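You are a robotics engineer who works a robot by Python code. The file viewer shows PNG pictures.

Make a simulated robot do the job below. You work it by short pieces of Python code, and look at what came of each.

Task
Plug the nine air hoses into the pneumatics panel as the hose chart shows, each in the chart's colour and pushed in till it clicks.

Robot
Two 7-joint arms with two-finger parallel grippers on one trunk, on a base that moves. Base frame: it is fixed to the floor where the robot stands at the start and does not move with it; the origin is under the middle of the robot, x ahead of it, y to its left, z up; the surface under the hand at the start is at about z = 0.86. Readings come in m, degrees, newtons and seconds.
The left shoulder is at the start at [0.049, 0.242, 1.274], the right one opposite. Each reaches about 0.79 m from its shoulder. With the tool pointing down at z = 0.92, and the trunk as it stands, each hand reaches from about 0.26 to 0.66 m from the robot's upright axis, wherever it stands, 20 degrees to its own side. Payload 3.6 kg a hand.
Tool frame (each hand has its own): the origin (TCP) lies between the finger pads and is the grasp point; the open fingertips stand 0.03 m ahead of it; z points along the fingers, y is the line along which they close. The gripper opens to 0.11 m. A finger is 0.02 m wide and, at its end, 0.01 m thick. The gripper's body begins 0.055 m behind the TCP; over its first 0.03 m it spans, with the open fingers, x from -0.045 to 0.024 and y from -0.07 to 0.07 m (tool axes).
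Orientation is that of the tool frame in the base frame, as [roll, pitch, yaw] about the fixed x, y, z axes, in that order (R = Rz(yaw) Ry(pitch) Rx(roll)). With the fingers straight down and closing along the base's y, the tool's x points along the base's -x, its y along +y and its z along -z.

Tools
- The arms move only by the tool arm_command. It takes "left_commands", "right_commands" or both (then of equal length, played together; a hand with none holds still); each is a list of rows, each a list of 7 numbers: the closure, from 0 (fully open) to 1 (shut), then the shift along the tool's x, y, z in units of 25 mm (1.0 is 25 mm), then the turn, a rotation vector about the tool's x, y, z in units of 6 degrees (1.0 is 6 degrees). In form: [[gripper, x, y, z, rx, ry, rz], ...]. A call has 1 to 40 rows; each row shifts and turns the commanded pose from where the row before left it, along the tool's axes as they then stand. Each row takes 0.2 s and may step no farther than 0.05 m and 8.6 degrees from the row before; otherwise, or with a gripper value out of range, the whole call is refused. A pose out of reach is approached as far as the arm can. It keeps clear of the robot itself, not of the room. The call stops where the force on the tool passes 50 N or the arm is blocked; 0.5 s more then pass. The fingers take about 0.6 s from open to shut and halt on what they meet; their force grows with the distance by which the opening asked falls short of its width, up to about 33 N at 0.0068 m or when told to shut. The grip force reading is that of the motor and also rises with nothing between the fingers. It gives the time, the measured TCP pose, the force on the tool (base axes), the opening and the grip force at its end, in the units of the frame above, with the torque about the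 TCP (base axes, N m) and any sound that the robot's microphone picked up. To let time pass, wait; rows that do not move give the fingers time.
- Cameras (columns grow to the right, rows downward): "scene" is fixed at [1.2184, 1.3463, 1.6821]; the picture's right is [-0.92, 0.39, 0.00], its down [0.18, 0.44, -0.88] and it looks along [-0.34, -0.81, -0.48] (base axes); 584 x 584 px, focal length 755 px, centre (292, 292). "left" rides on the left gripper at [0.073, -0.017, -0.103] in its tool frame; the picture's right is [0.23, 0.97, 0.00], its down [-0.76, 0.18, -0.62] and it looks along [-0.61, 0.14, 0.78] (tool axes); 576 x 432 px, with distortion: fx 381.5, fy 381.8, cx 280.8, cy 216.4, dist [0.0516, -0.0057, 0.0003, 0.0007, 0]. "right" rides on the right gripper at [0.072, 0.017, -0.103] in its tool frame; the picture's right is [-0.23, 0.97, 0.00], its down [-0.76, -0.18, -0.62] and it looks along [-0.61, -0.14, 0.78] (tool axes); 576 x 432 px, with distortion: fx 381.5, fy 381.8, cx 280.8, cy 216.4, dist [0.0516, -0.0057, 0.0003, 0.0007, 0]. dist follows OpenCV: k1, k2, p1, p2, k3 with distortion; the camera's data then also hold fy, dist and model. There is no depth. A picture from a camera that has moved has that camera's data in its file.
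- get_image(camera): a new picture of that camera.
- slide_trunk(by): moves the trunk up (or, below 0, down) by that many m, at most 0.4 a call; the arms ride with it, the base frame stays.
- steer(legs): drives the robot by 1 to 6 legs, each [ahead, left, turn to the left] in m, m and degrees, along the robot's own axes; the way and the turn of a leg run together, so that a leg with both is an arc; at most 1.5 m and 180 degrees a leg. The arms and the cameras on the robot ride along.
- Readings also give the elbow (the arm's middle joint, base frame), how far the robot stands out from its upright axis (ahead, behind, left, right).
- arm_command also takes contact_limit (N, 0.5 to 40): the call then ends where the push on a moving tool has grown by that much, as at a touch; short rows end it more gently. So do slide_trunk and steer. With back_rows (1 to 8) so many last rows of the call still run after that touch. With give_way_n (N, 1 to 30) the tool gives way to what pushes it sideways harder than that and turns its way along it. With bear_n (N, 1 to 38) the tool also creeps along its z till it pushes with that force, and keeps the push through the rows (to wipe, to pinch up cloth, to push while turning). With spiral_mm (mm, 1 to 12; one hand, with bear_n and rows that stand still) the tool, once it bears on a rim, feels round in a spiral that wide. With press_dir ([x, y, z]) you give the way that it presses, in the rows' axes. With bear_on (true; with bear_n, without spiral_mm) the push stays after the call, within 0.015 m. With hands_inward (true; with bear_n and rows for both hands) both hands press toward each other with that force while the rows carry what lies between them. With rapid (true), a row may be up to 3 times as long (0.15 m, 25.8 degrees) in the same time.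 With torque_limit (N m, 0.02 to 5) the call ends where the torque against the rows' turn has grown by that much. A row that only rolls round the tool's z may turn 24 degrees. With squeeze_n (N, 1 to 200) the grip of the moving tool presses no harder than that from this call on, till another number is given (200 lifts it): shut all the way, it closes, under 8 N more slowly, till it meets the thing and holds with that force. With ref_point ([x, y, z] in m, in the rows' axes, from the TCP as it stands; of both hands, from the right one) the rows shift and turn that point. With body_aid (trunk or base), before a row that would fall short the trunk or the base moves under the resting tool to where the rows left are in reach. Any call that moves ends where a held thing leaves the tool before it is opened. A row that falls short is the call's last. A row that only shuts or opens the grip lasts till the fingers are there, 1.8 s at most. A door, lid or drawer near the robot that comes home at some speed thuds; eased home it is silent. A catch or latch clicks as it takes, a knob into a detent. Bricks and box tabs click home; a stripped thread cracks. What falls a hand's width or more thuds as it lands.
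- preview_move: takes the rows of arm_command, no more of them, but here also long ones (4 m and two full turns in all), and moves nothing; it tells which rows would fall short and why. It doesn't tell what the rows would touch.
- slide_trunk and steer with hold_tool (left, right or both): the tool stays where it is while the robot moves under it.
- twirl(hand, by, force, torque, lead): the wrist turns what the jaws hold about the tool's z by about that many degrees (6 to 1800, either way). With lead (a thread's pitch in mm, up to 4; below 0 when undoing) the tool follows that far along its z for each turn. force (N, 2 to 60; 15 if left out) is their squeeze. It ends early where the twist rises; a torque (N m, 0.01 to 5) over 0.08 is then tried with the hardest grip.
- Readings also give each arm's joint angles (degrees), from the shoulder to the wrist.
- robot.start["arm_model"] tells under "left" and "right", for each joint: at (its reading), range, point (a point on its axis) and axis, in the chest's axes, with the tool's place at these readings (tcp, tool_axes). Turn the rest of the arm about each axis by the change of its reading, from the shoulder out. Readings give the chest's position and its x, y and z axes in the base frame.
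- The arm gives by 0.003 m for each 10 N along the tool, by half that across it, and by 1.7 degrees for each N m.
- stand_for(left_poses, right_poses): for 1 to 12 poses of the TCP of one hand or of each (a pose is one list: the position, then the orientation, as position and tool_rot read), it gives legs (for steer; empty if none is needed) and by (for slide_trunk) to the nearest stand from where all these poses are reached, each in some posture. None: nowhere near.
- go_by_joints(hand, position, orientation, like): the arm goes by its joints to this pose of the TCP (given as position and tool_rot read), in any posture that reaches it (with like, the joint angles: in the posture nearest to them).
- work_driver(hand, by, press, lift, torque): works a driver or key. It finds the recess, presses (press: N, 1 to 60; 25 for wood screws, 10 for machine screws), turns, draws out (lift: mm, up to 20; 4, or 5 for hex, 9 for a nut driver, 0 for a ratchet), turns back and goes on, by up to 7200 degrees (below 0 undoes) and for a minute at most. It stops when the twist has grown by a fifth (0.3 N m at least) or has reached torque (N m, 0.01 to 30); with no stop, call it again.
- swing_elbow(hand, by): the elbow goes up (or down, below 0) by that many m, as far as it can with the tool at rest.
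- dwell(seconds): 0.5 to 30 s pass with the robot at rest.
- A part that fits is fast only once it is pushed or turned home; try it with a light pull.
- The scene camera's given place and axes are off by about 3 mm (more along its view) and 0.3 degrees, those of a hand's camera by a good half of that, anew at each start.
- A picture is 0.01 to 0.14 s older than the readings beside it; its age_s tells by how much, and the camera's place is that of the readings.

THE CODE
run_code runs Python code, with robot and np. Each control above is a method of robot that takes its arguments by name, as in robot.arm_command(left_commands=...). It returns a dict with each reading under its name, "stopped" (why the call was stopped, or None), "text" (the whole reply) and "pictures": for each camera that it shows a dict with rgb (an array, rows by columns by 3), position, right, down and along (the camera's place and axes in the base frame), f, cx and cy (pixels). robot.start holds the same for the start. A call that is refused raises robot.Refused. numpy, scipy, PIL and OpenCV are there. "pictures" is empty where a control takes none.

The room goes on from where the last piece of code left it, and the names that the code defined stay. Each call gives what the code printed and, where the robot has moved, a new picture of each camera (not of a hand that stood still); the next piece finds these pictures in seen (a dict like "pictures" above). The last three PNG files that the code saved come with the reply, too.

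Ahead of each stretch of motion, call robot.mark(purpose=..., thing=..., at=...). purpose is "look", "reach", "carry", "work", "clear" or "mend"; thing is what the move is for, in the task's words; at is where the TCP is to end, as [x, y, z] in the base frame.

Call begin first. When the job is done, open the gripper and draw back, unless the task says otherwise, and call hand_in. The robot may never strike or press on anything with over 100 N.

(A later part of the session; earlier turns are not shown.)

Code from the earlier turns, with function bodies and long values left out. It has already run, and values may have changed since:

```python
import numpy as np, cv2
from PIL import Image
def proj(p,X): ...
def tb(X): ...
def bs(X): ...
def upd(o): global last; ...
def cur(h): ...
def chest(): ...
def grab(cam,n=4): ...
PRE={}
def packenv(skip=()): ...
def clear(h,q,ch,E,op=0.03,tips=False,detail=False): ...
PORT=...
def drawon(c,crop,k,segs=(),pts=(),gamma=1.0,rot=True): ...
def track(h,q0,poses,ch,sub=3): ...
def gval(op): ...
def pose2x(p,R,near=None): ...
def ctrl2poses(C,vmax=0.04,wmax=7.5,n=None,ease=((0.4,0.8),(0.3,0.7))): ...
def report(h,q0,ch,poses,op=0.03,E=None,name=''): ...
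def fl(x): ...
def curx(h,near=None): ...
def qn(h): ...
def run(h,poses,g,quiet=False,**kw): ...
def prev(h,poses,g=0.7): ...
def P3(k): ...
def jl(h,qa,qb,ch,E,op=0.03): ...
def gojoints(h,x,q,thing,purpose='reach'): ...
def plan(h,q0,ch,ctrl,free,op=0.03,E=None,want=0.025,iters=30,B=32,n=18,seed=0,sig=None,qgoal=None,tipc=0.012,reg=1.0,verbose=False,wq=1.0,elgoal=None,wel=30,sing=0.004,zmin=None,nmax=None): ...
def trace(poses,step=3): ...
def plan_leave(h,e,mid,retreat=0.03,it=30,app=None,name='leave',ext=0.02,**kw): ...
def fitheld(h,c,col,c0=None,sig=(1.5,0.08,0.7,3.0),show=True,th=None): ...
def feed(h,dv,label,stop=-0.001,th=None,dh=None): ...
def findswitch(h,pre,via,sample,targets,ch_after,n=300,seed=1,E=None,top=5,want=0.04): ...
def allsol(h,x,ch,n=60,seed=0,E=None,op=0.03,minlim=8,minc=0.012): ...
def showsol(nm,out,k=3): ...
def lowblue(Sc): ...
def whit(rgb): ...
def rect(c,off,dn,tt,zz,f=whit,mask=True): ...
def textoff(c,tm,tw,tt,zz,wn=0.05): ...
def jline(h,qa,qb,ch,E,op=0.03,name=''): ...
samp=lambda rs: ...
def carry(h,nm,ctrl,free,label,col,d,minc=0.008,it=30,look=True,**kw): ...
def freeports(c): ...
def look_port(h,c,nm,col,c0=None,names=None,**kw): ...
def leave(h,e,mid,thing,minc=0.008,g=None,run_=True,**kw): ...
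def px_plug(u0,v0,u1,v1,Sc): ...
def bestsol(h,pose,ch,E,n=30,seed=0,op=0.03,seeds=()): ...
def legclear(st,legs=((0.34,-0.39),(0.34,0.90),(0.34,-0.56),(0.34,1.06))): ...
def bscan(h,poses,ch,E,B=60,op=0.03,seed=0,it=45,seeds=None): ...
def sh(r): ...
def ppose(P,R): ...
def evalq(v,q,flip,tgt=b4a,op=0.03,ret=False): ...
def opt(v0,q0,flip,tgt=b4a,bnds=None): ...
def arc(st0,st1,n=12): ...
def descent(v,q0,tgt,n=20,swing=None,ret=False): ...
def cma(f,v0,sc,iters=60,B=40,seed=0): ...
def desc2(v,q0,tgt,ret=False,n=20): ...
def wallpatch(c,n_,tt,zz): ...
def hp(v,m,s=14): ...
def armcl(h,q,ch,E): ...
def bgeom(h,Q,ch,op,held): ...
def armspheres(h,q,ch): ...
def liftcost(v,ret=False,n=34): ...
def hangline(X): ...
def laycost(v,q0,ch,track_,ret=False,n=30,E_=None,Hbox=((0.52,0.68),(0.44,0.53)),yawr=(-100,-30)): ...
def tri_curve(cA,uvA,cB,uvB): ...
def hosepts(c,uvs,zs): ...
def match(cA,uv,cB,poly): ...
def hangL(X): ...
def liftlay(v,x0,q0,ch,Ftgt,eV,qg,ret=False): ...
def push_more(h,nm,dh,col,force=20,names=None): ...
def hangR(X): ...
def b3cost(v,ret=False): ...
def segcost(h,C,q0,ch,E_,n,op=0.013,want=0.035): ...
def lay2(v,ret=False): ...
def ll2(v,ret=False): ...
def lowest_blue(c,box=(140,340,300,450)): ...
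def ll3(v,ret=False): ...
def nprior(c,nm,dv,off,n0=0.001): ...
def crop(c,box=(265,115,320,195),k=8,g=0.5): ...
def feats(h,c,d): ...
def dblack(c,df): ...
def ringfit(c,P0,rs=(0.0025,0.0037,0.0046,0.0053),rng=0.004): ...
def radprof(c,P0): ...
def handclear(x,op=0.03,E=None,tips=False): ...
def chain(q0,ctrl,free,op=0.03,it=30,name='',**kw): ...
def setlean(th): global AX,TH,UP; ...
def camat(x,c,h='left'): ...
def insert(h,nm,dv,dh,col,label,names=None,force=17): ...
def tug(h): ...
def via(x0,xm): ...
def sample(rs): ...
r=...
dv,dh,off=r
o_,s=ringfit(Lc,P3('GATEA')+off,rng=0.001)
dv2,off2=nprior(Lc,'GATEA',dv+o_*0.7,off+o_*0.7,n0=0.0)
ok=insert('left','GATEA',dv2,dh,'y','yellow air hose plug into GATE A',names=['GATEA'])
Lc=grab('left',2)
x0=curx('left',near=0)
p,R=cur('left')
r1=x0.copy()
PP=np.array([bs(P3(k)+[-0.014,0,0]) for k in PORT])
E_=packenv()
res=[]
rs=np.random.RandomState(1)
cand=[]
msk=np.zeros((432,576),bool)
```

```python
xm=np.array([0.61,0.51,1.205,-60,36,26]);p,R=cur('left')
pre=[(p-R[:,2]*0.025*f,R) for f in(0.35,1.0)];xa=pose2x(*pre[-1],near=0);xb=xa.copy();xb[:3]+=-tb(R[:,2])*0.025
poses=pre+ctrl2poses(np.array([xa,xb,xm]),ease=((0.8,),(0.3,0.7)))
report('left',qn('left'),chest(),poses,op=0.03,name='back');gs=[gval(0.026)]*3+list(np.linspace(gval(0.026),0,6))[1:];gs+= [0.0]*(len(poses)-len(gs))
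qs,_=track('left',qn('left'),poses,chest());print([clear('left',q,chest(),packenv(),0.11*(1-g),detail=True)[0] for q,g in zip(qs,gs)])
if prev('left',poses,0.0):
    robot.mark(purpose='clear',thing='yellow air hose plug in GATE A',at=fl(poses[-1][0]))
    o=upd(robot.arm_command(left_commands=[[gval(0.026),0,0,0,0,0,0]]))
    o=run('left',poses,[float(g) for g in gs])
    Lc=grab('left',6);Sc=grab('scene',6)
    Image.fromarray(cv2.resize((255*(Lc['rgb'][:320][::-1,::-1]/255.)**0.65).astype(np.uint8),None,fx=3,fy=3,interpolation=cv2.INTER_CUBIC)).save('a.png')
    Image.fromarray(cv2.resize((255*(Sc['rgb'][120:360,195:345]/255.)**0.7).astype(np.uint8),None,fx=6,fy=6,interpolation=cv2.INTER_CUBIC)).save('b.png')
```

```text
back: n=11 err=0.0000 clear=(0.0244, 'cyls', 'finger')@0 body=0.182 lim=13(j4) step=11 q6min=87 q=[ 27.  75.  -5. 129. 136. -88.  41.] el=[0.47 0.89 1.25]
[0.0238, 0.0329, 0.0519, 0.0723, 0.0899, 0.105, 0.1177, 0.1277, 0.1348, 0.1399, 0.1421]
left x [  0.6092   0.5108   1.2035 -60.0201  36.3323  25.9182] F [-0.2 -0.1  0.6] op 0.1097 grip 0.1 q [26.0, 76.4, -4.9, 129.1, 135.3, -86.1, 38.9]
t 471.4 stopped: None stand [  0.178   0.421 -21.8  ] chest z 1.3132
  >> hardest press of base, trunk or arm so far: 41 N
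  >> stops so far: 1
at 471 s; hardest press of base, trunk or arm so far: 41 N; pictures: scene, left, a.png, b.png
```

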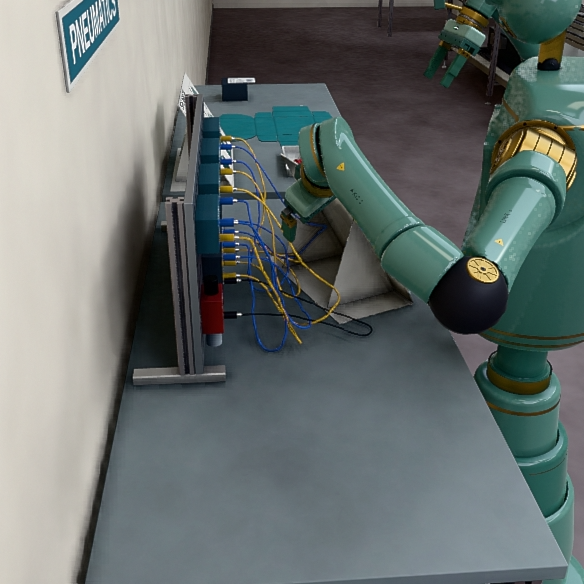

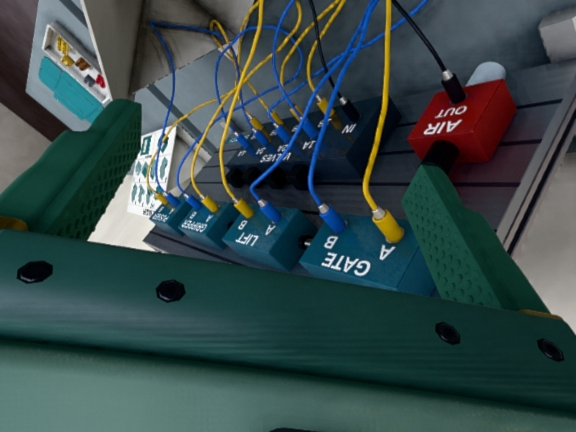

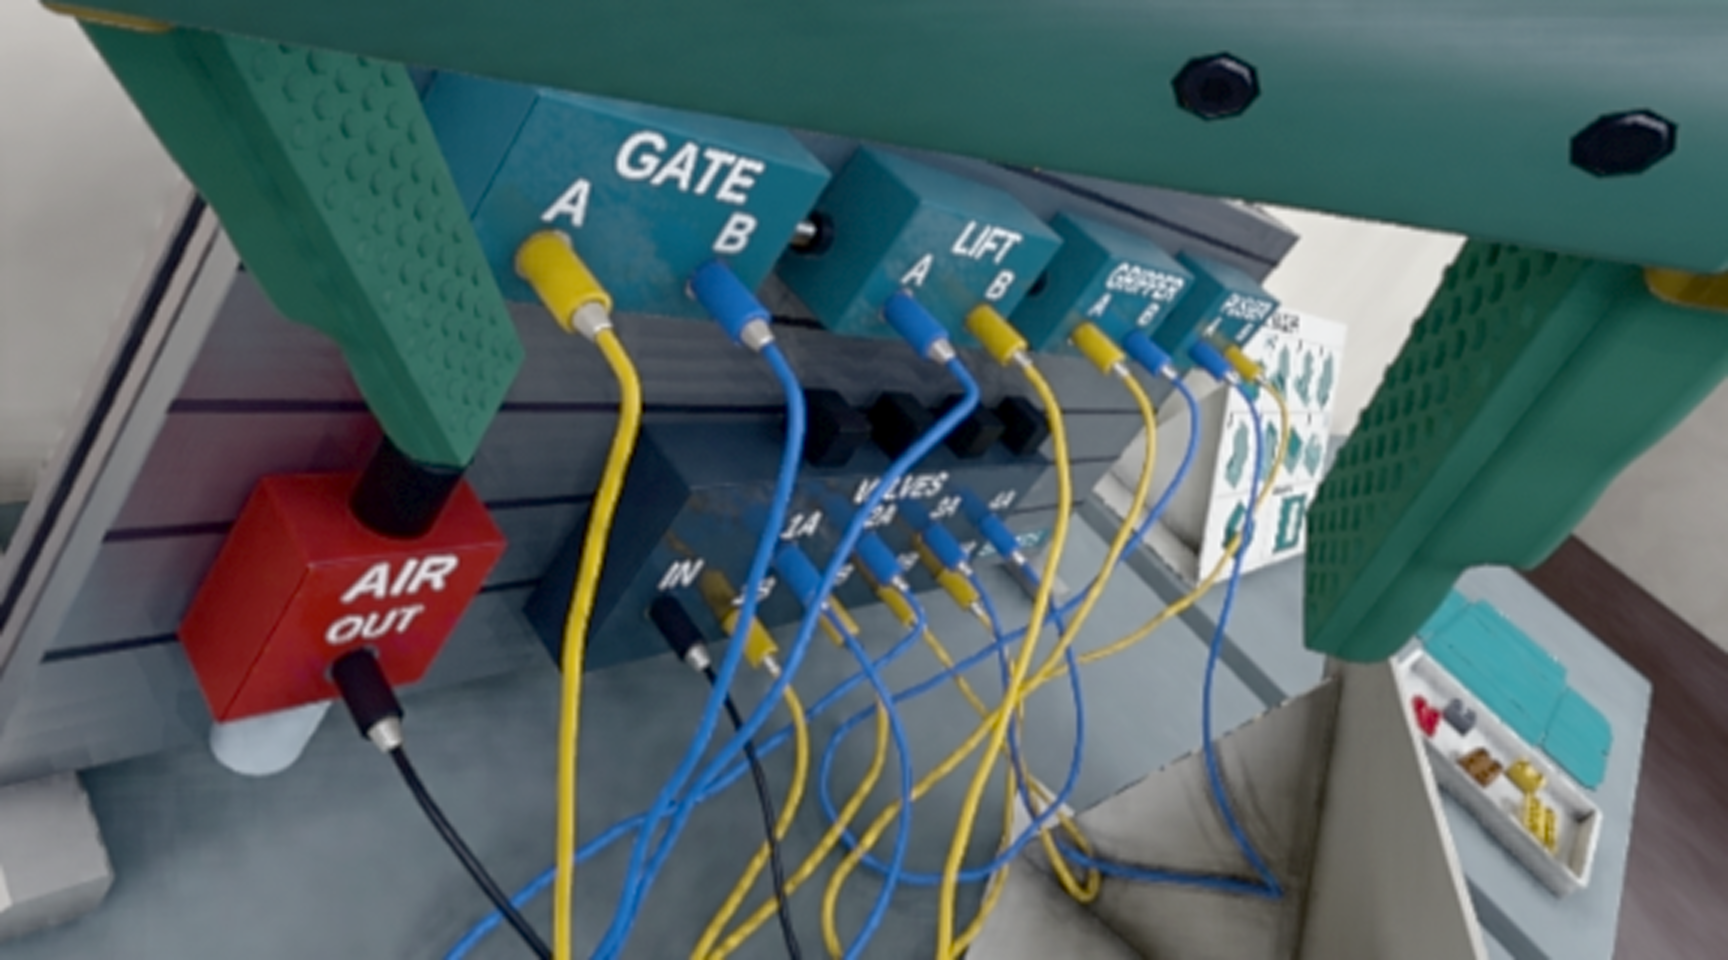

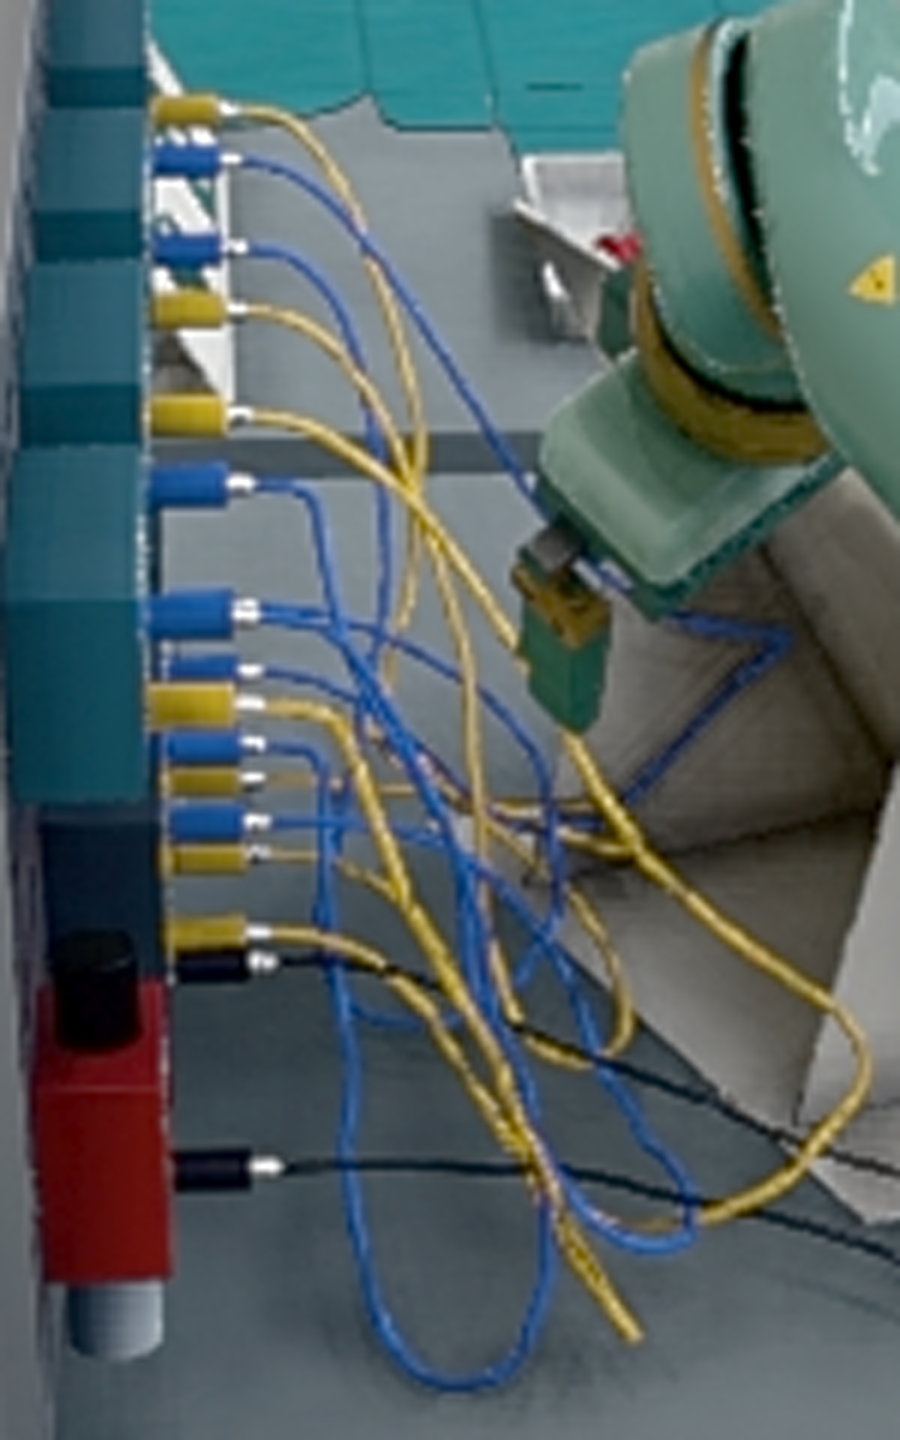

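```python
o=upd(robot.dwell(seconds=3));print([l for l in o['text'].split('\n') if any(w in l for w in('heard','hardest','stops','force','opening'))])
Lc=grab('left',6);Sc=grab('scene',6)
def ring(k,dn,r): return [bs(P3(k)+[dn,r*np.cos(t),r*np.sin(t)]) for t in np.linspace(0,2*np.pi,25)]
sg=[ring(k,-0.028,0.007) for k in PORT]
Image.fromarray(drawon(Lc,(120,60,490,260),5,sg,gamma=0.6)).save('a.png')
im=(255*(Sc['rgb'][128:330,212:258]/255.)**0.7).astype(np.uint8);k_=8;im=cv2.resize(im,None,fx=k_,fy=k_,interpolation=cv2.INTER_CUBIC)
for k in PORT:
    for dn in(0,-0.028):
        uv=(proj(Sc,np.array([bs(P3(k)+[dn,0,z]) for z in(-0.004,0.004)]))-[212,128]+0.5)*k_
        cv2.line(im,tuple(uv[0].round().astype(int).tolist()),tuple(uv[1].round().astype(int).tolist()),(255,0,0),1)
Image.fromarray(np.hstack([im[:808],im[808:]])).save('b.png')
S0=robot.start['pictures']['scene']['rgb']
Image.fromarray(cv2.resize(np.hstack([S0[60:420,120:440],Sc['rgb'][60:420,120:440]]),None,fx=2.6,fy=2.6,interpolation=cv2.INTER_CUBIC)).save('c.png')
```

```text
['left_contact_force: [-0.1, -0.1, 0.3]', 'left_mean force: [0.02, 0.04, -0.07]', 'left_opening: 0.1097', 'left_grip_force: 0.1', 'right_contact_force: [-0.4, 0.3, -0.6]', 'right_mean force: [0.05, 0.03, 0.14]', 'right_opening: 0.0776', 'right_grip_force: 0.1', 'hardest press of base, trunk or arm so far: 41 N', 'stops so far: 1']
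at 474 s; hardest press of base, trunk or arm so far: 41 N; pictures: scene, a.png, b.png, c.png
```

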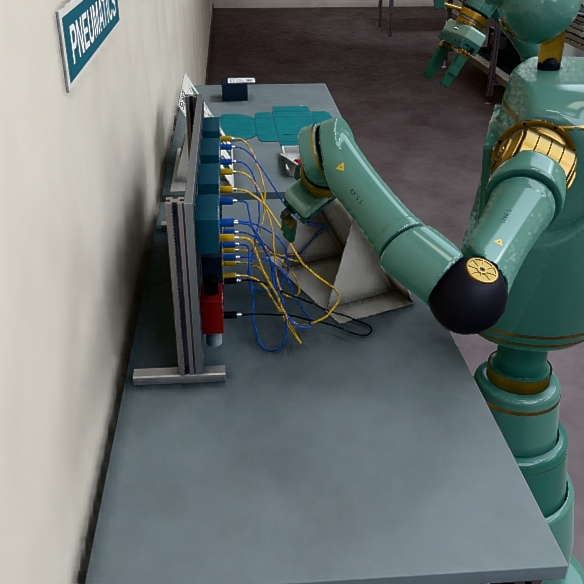

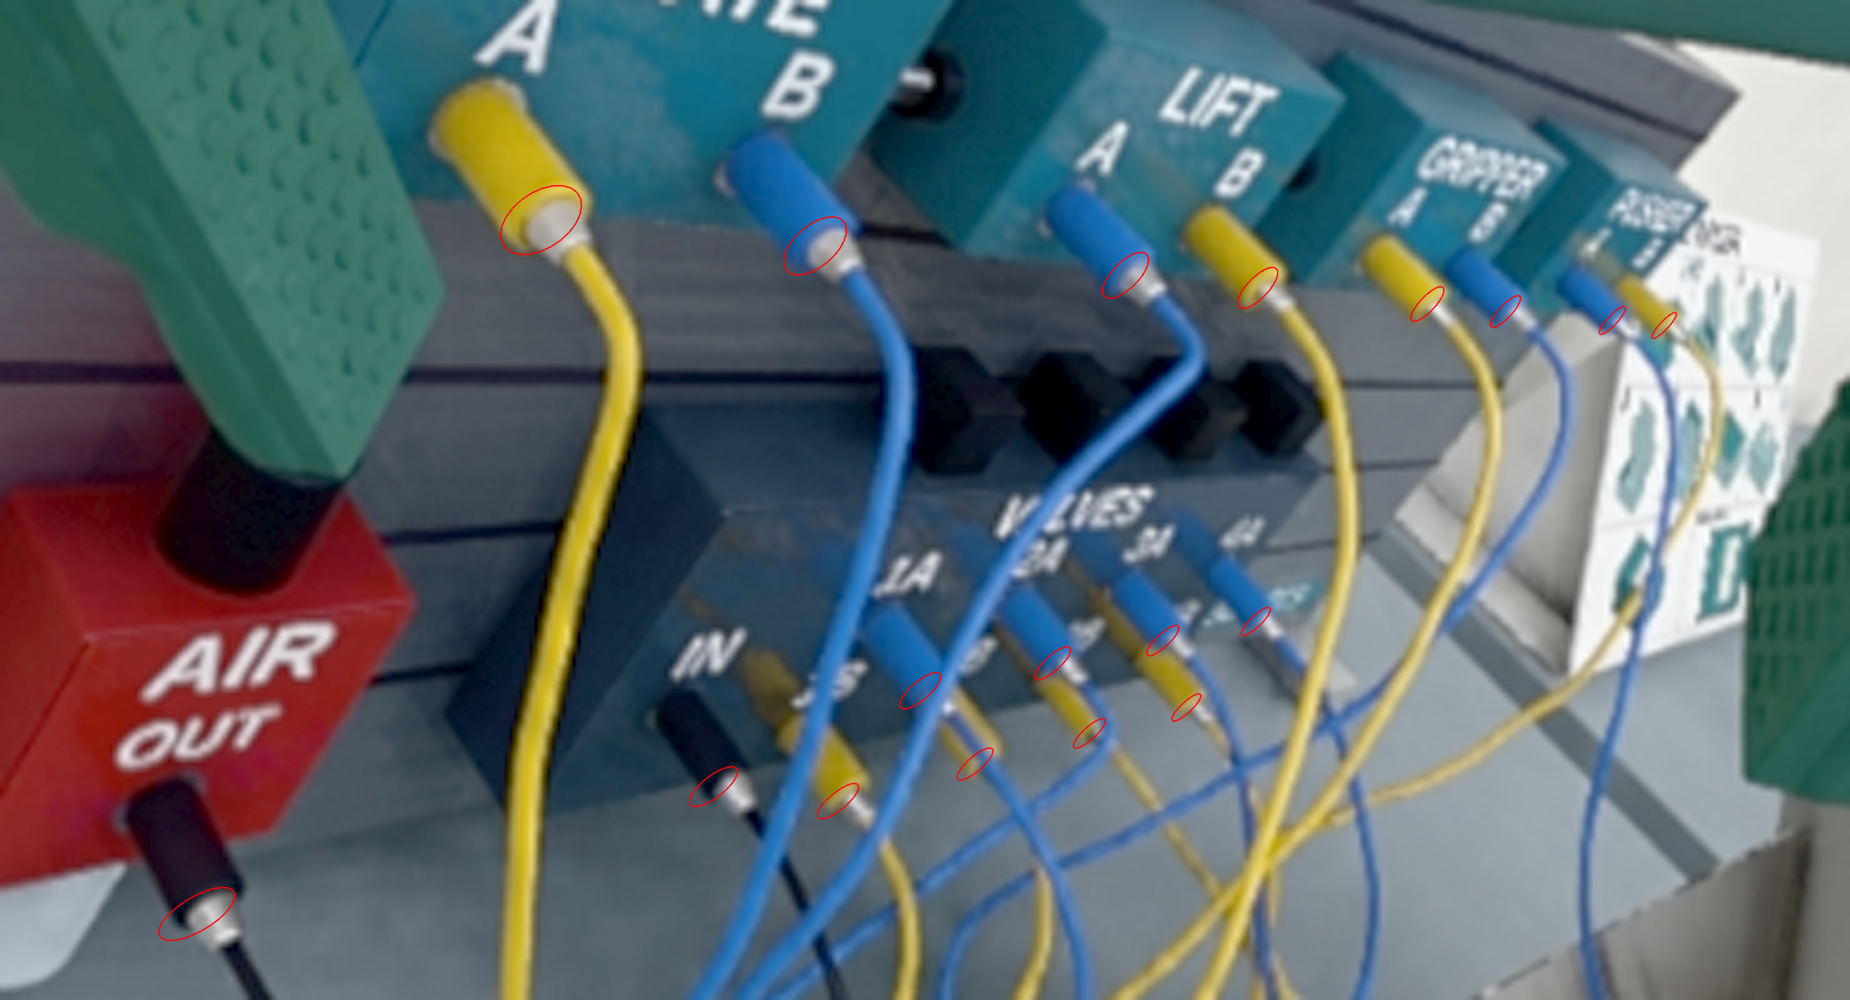

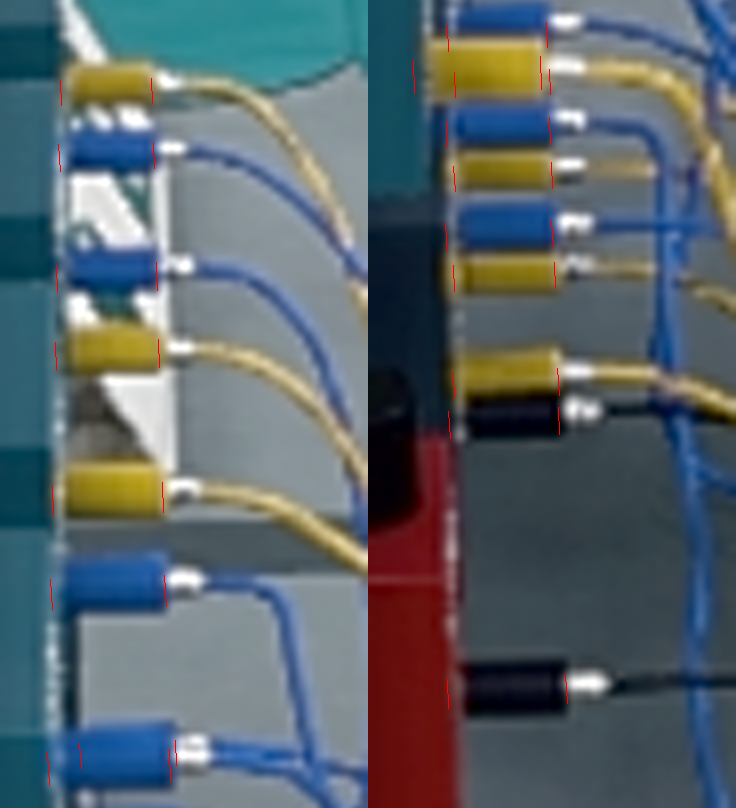

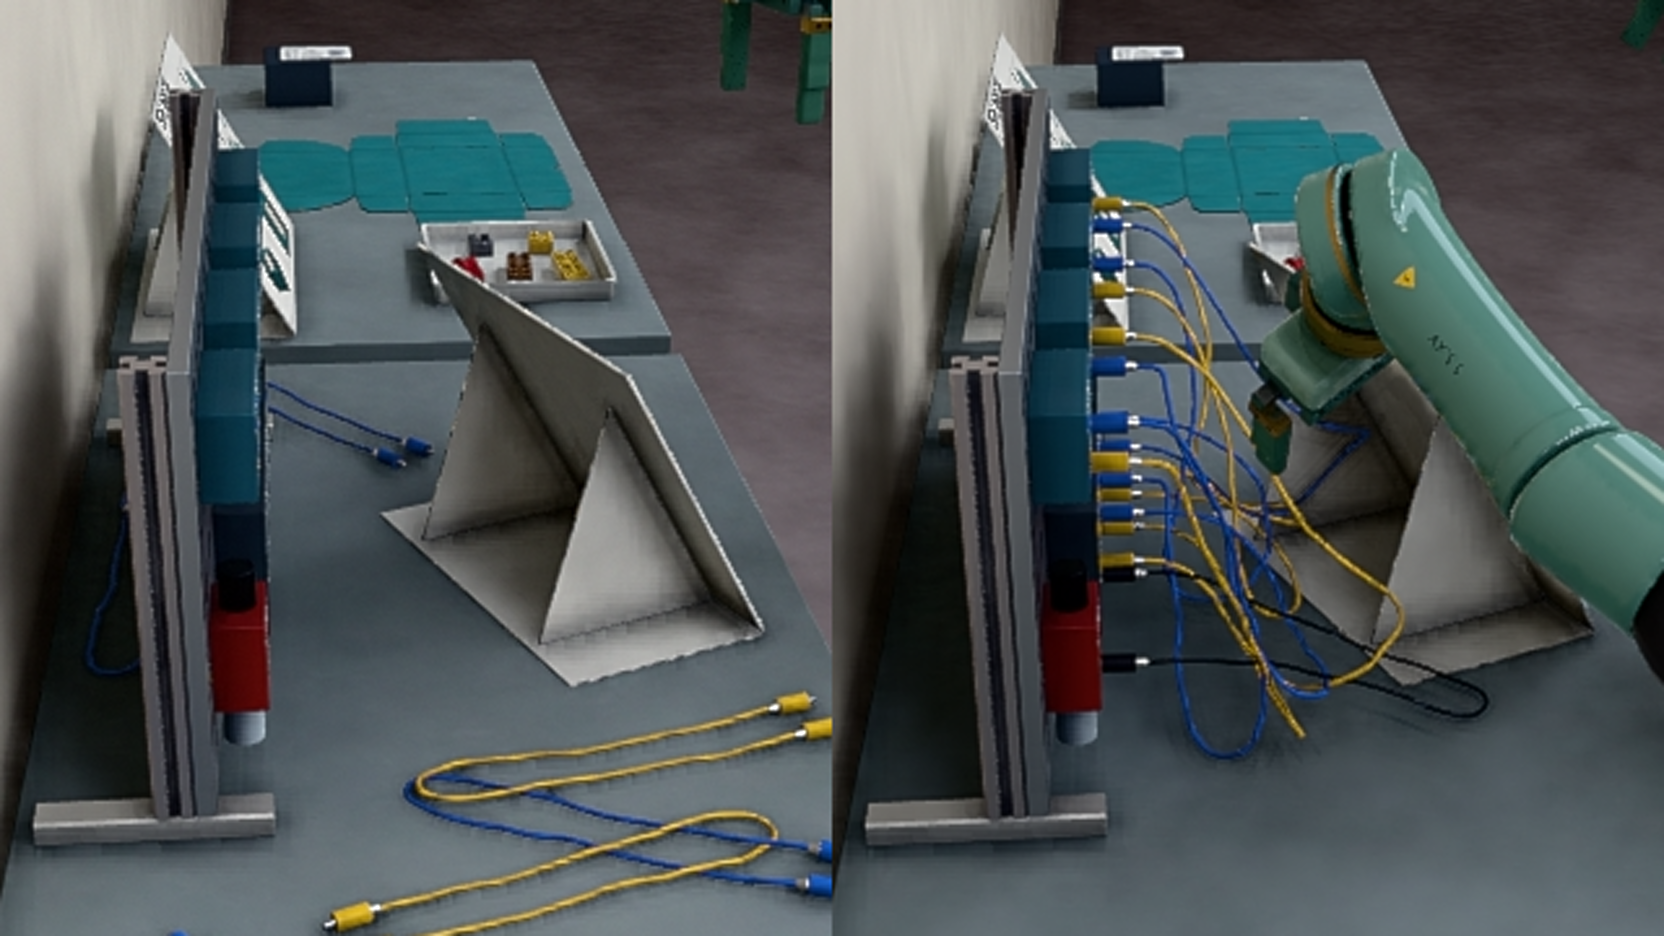

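Request:
hand_in()

```text
Handed in.
```

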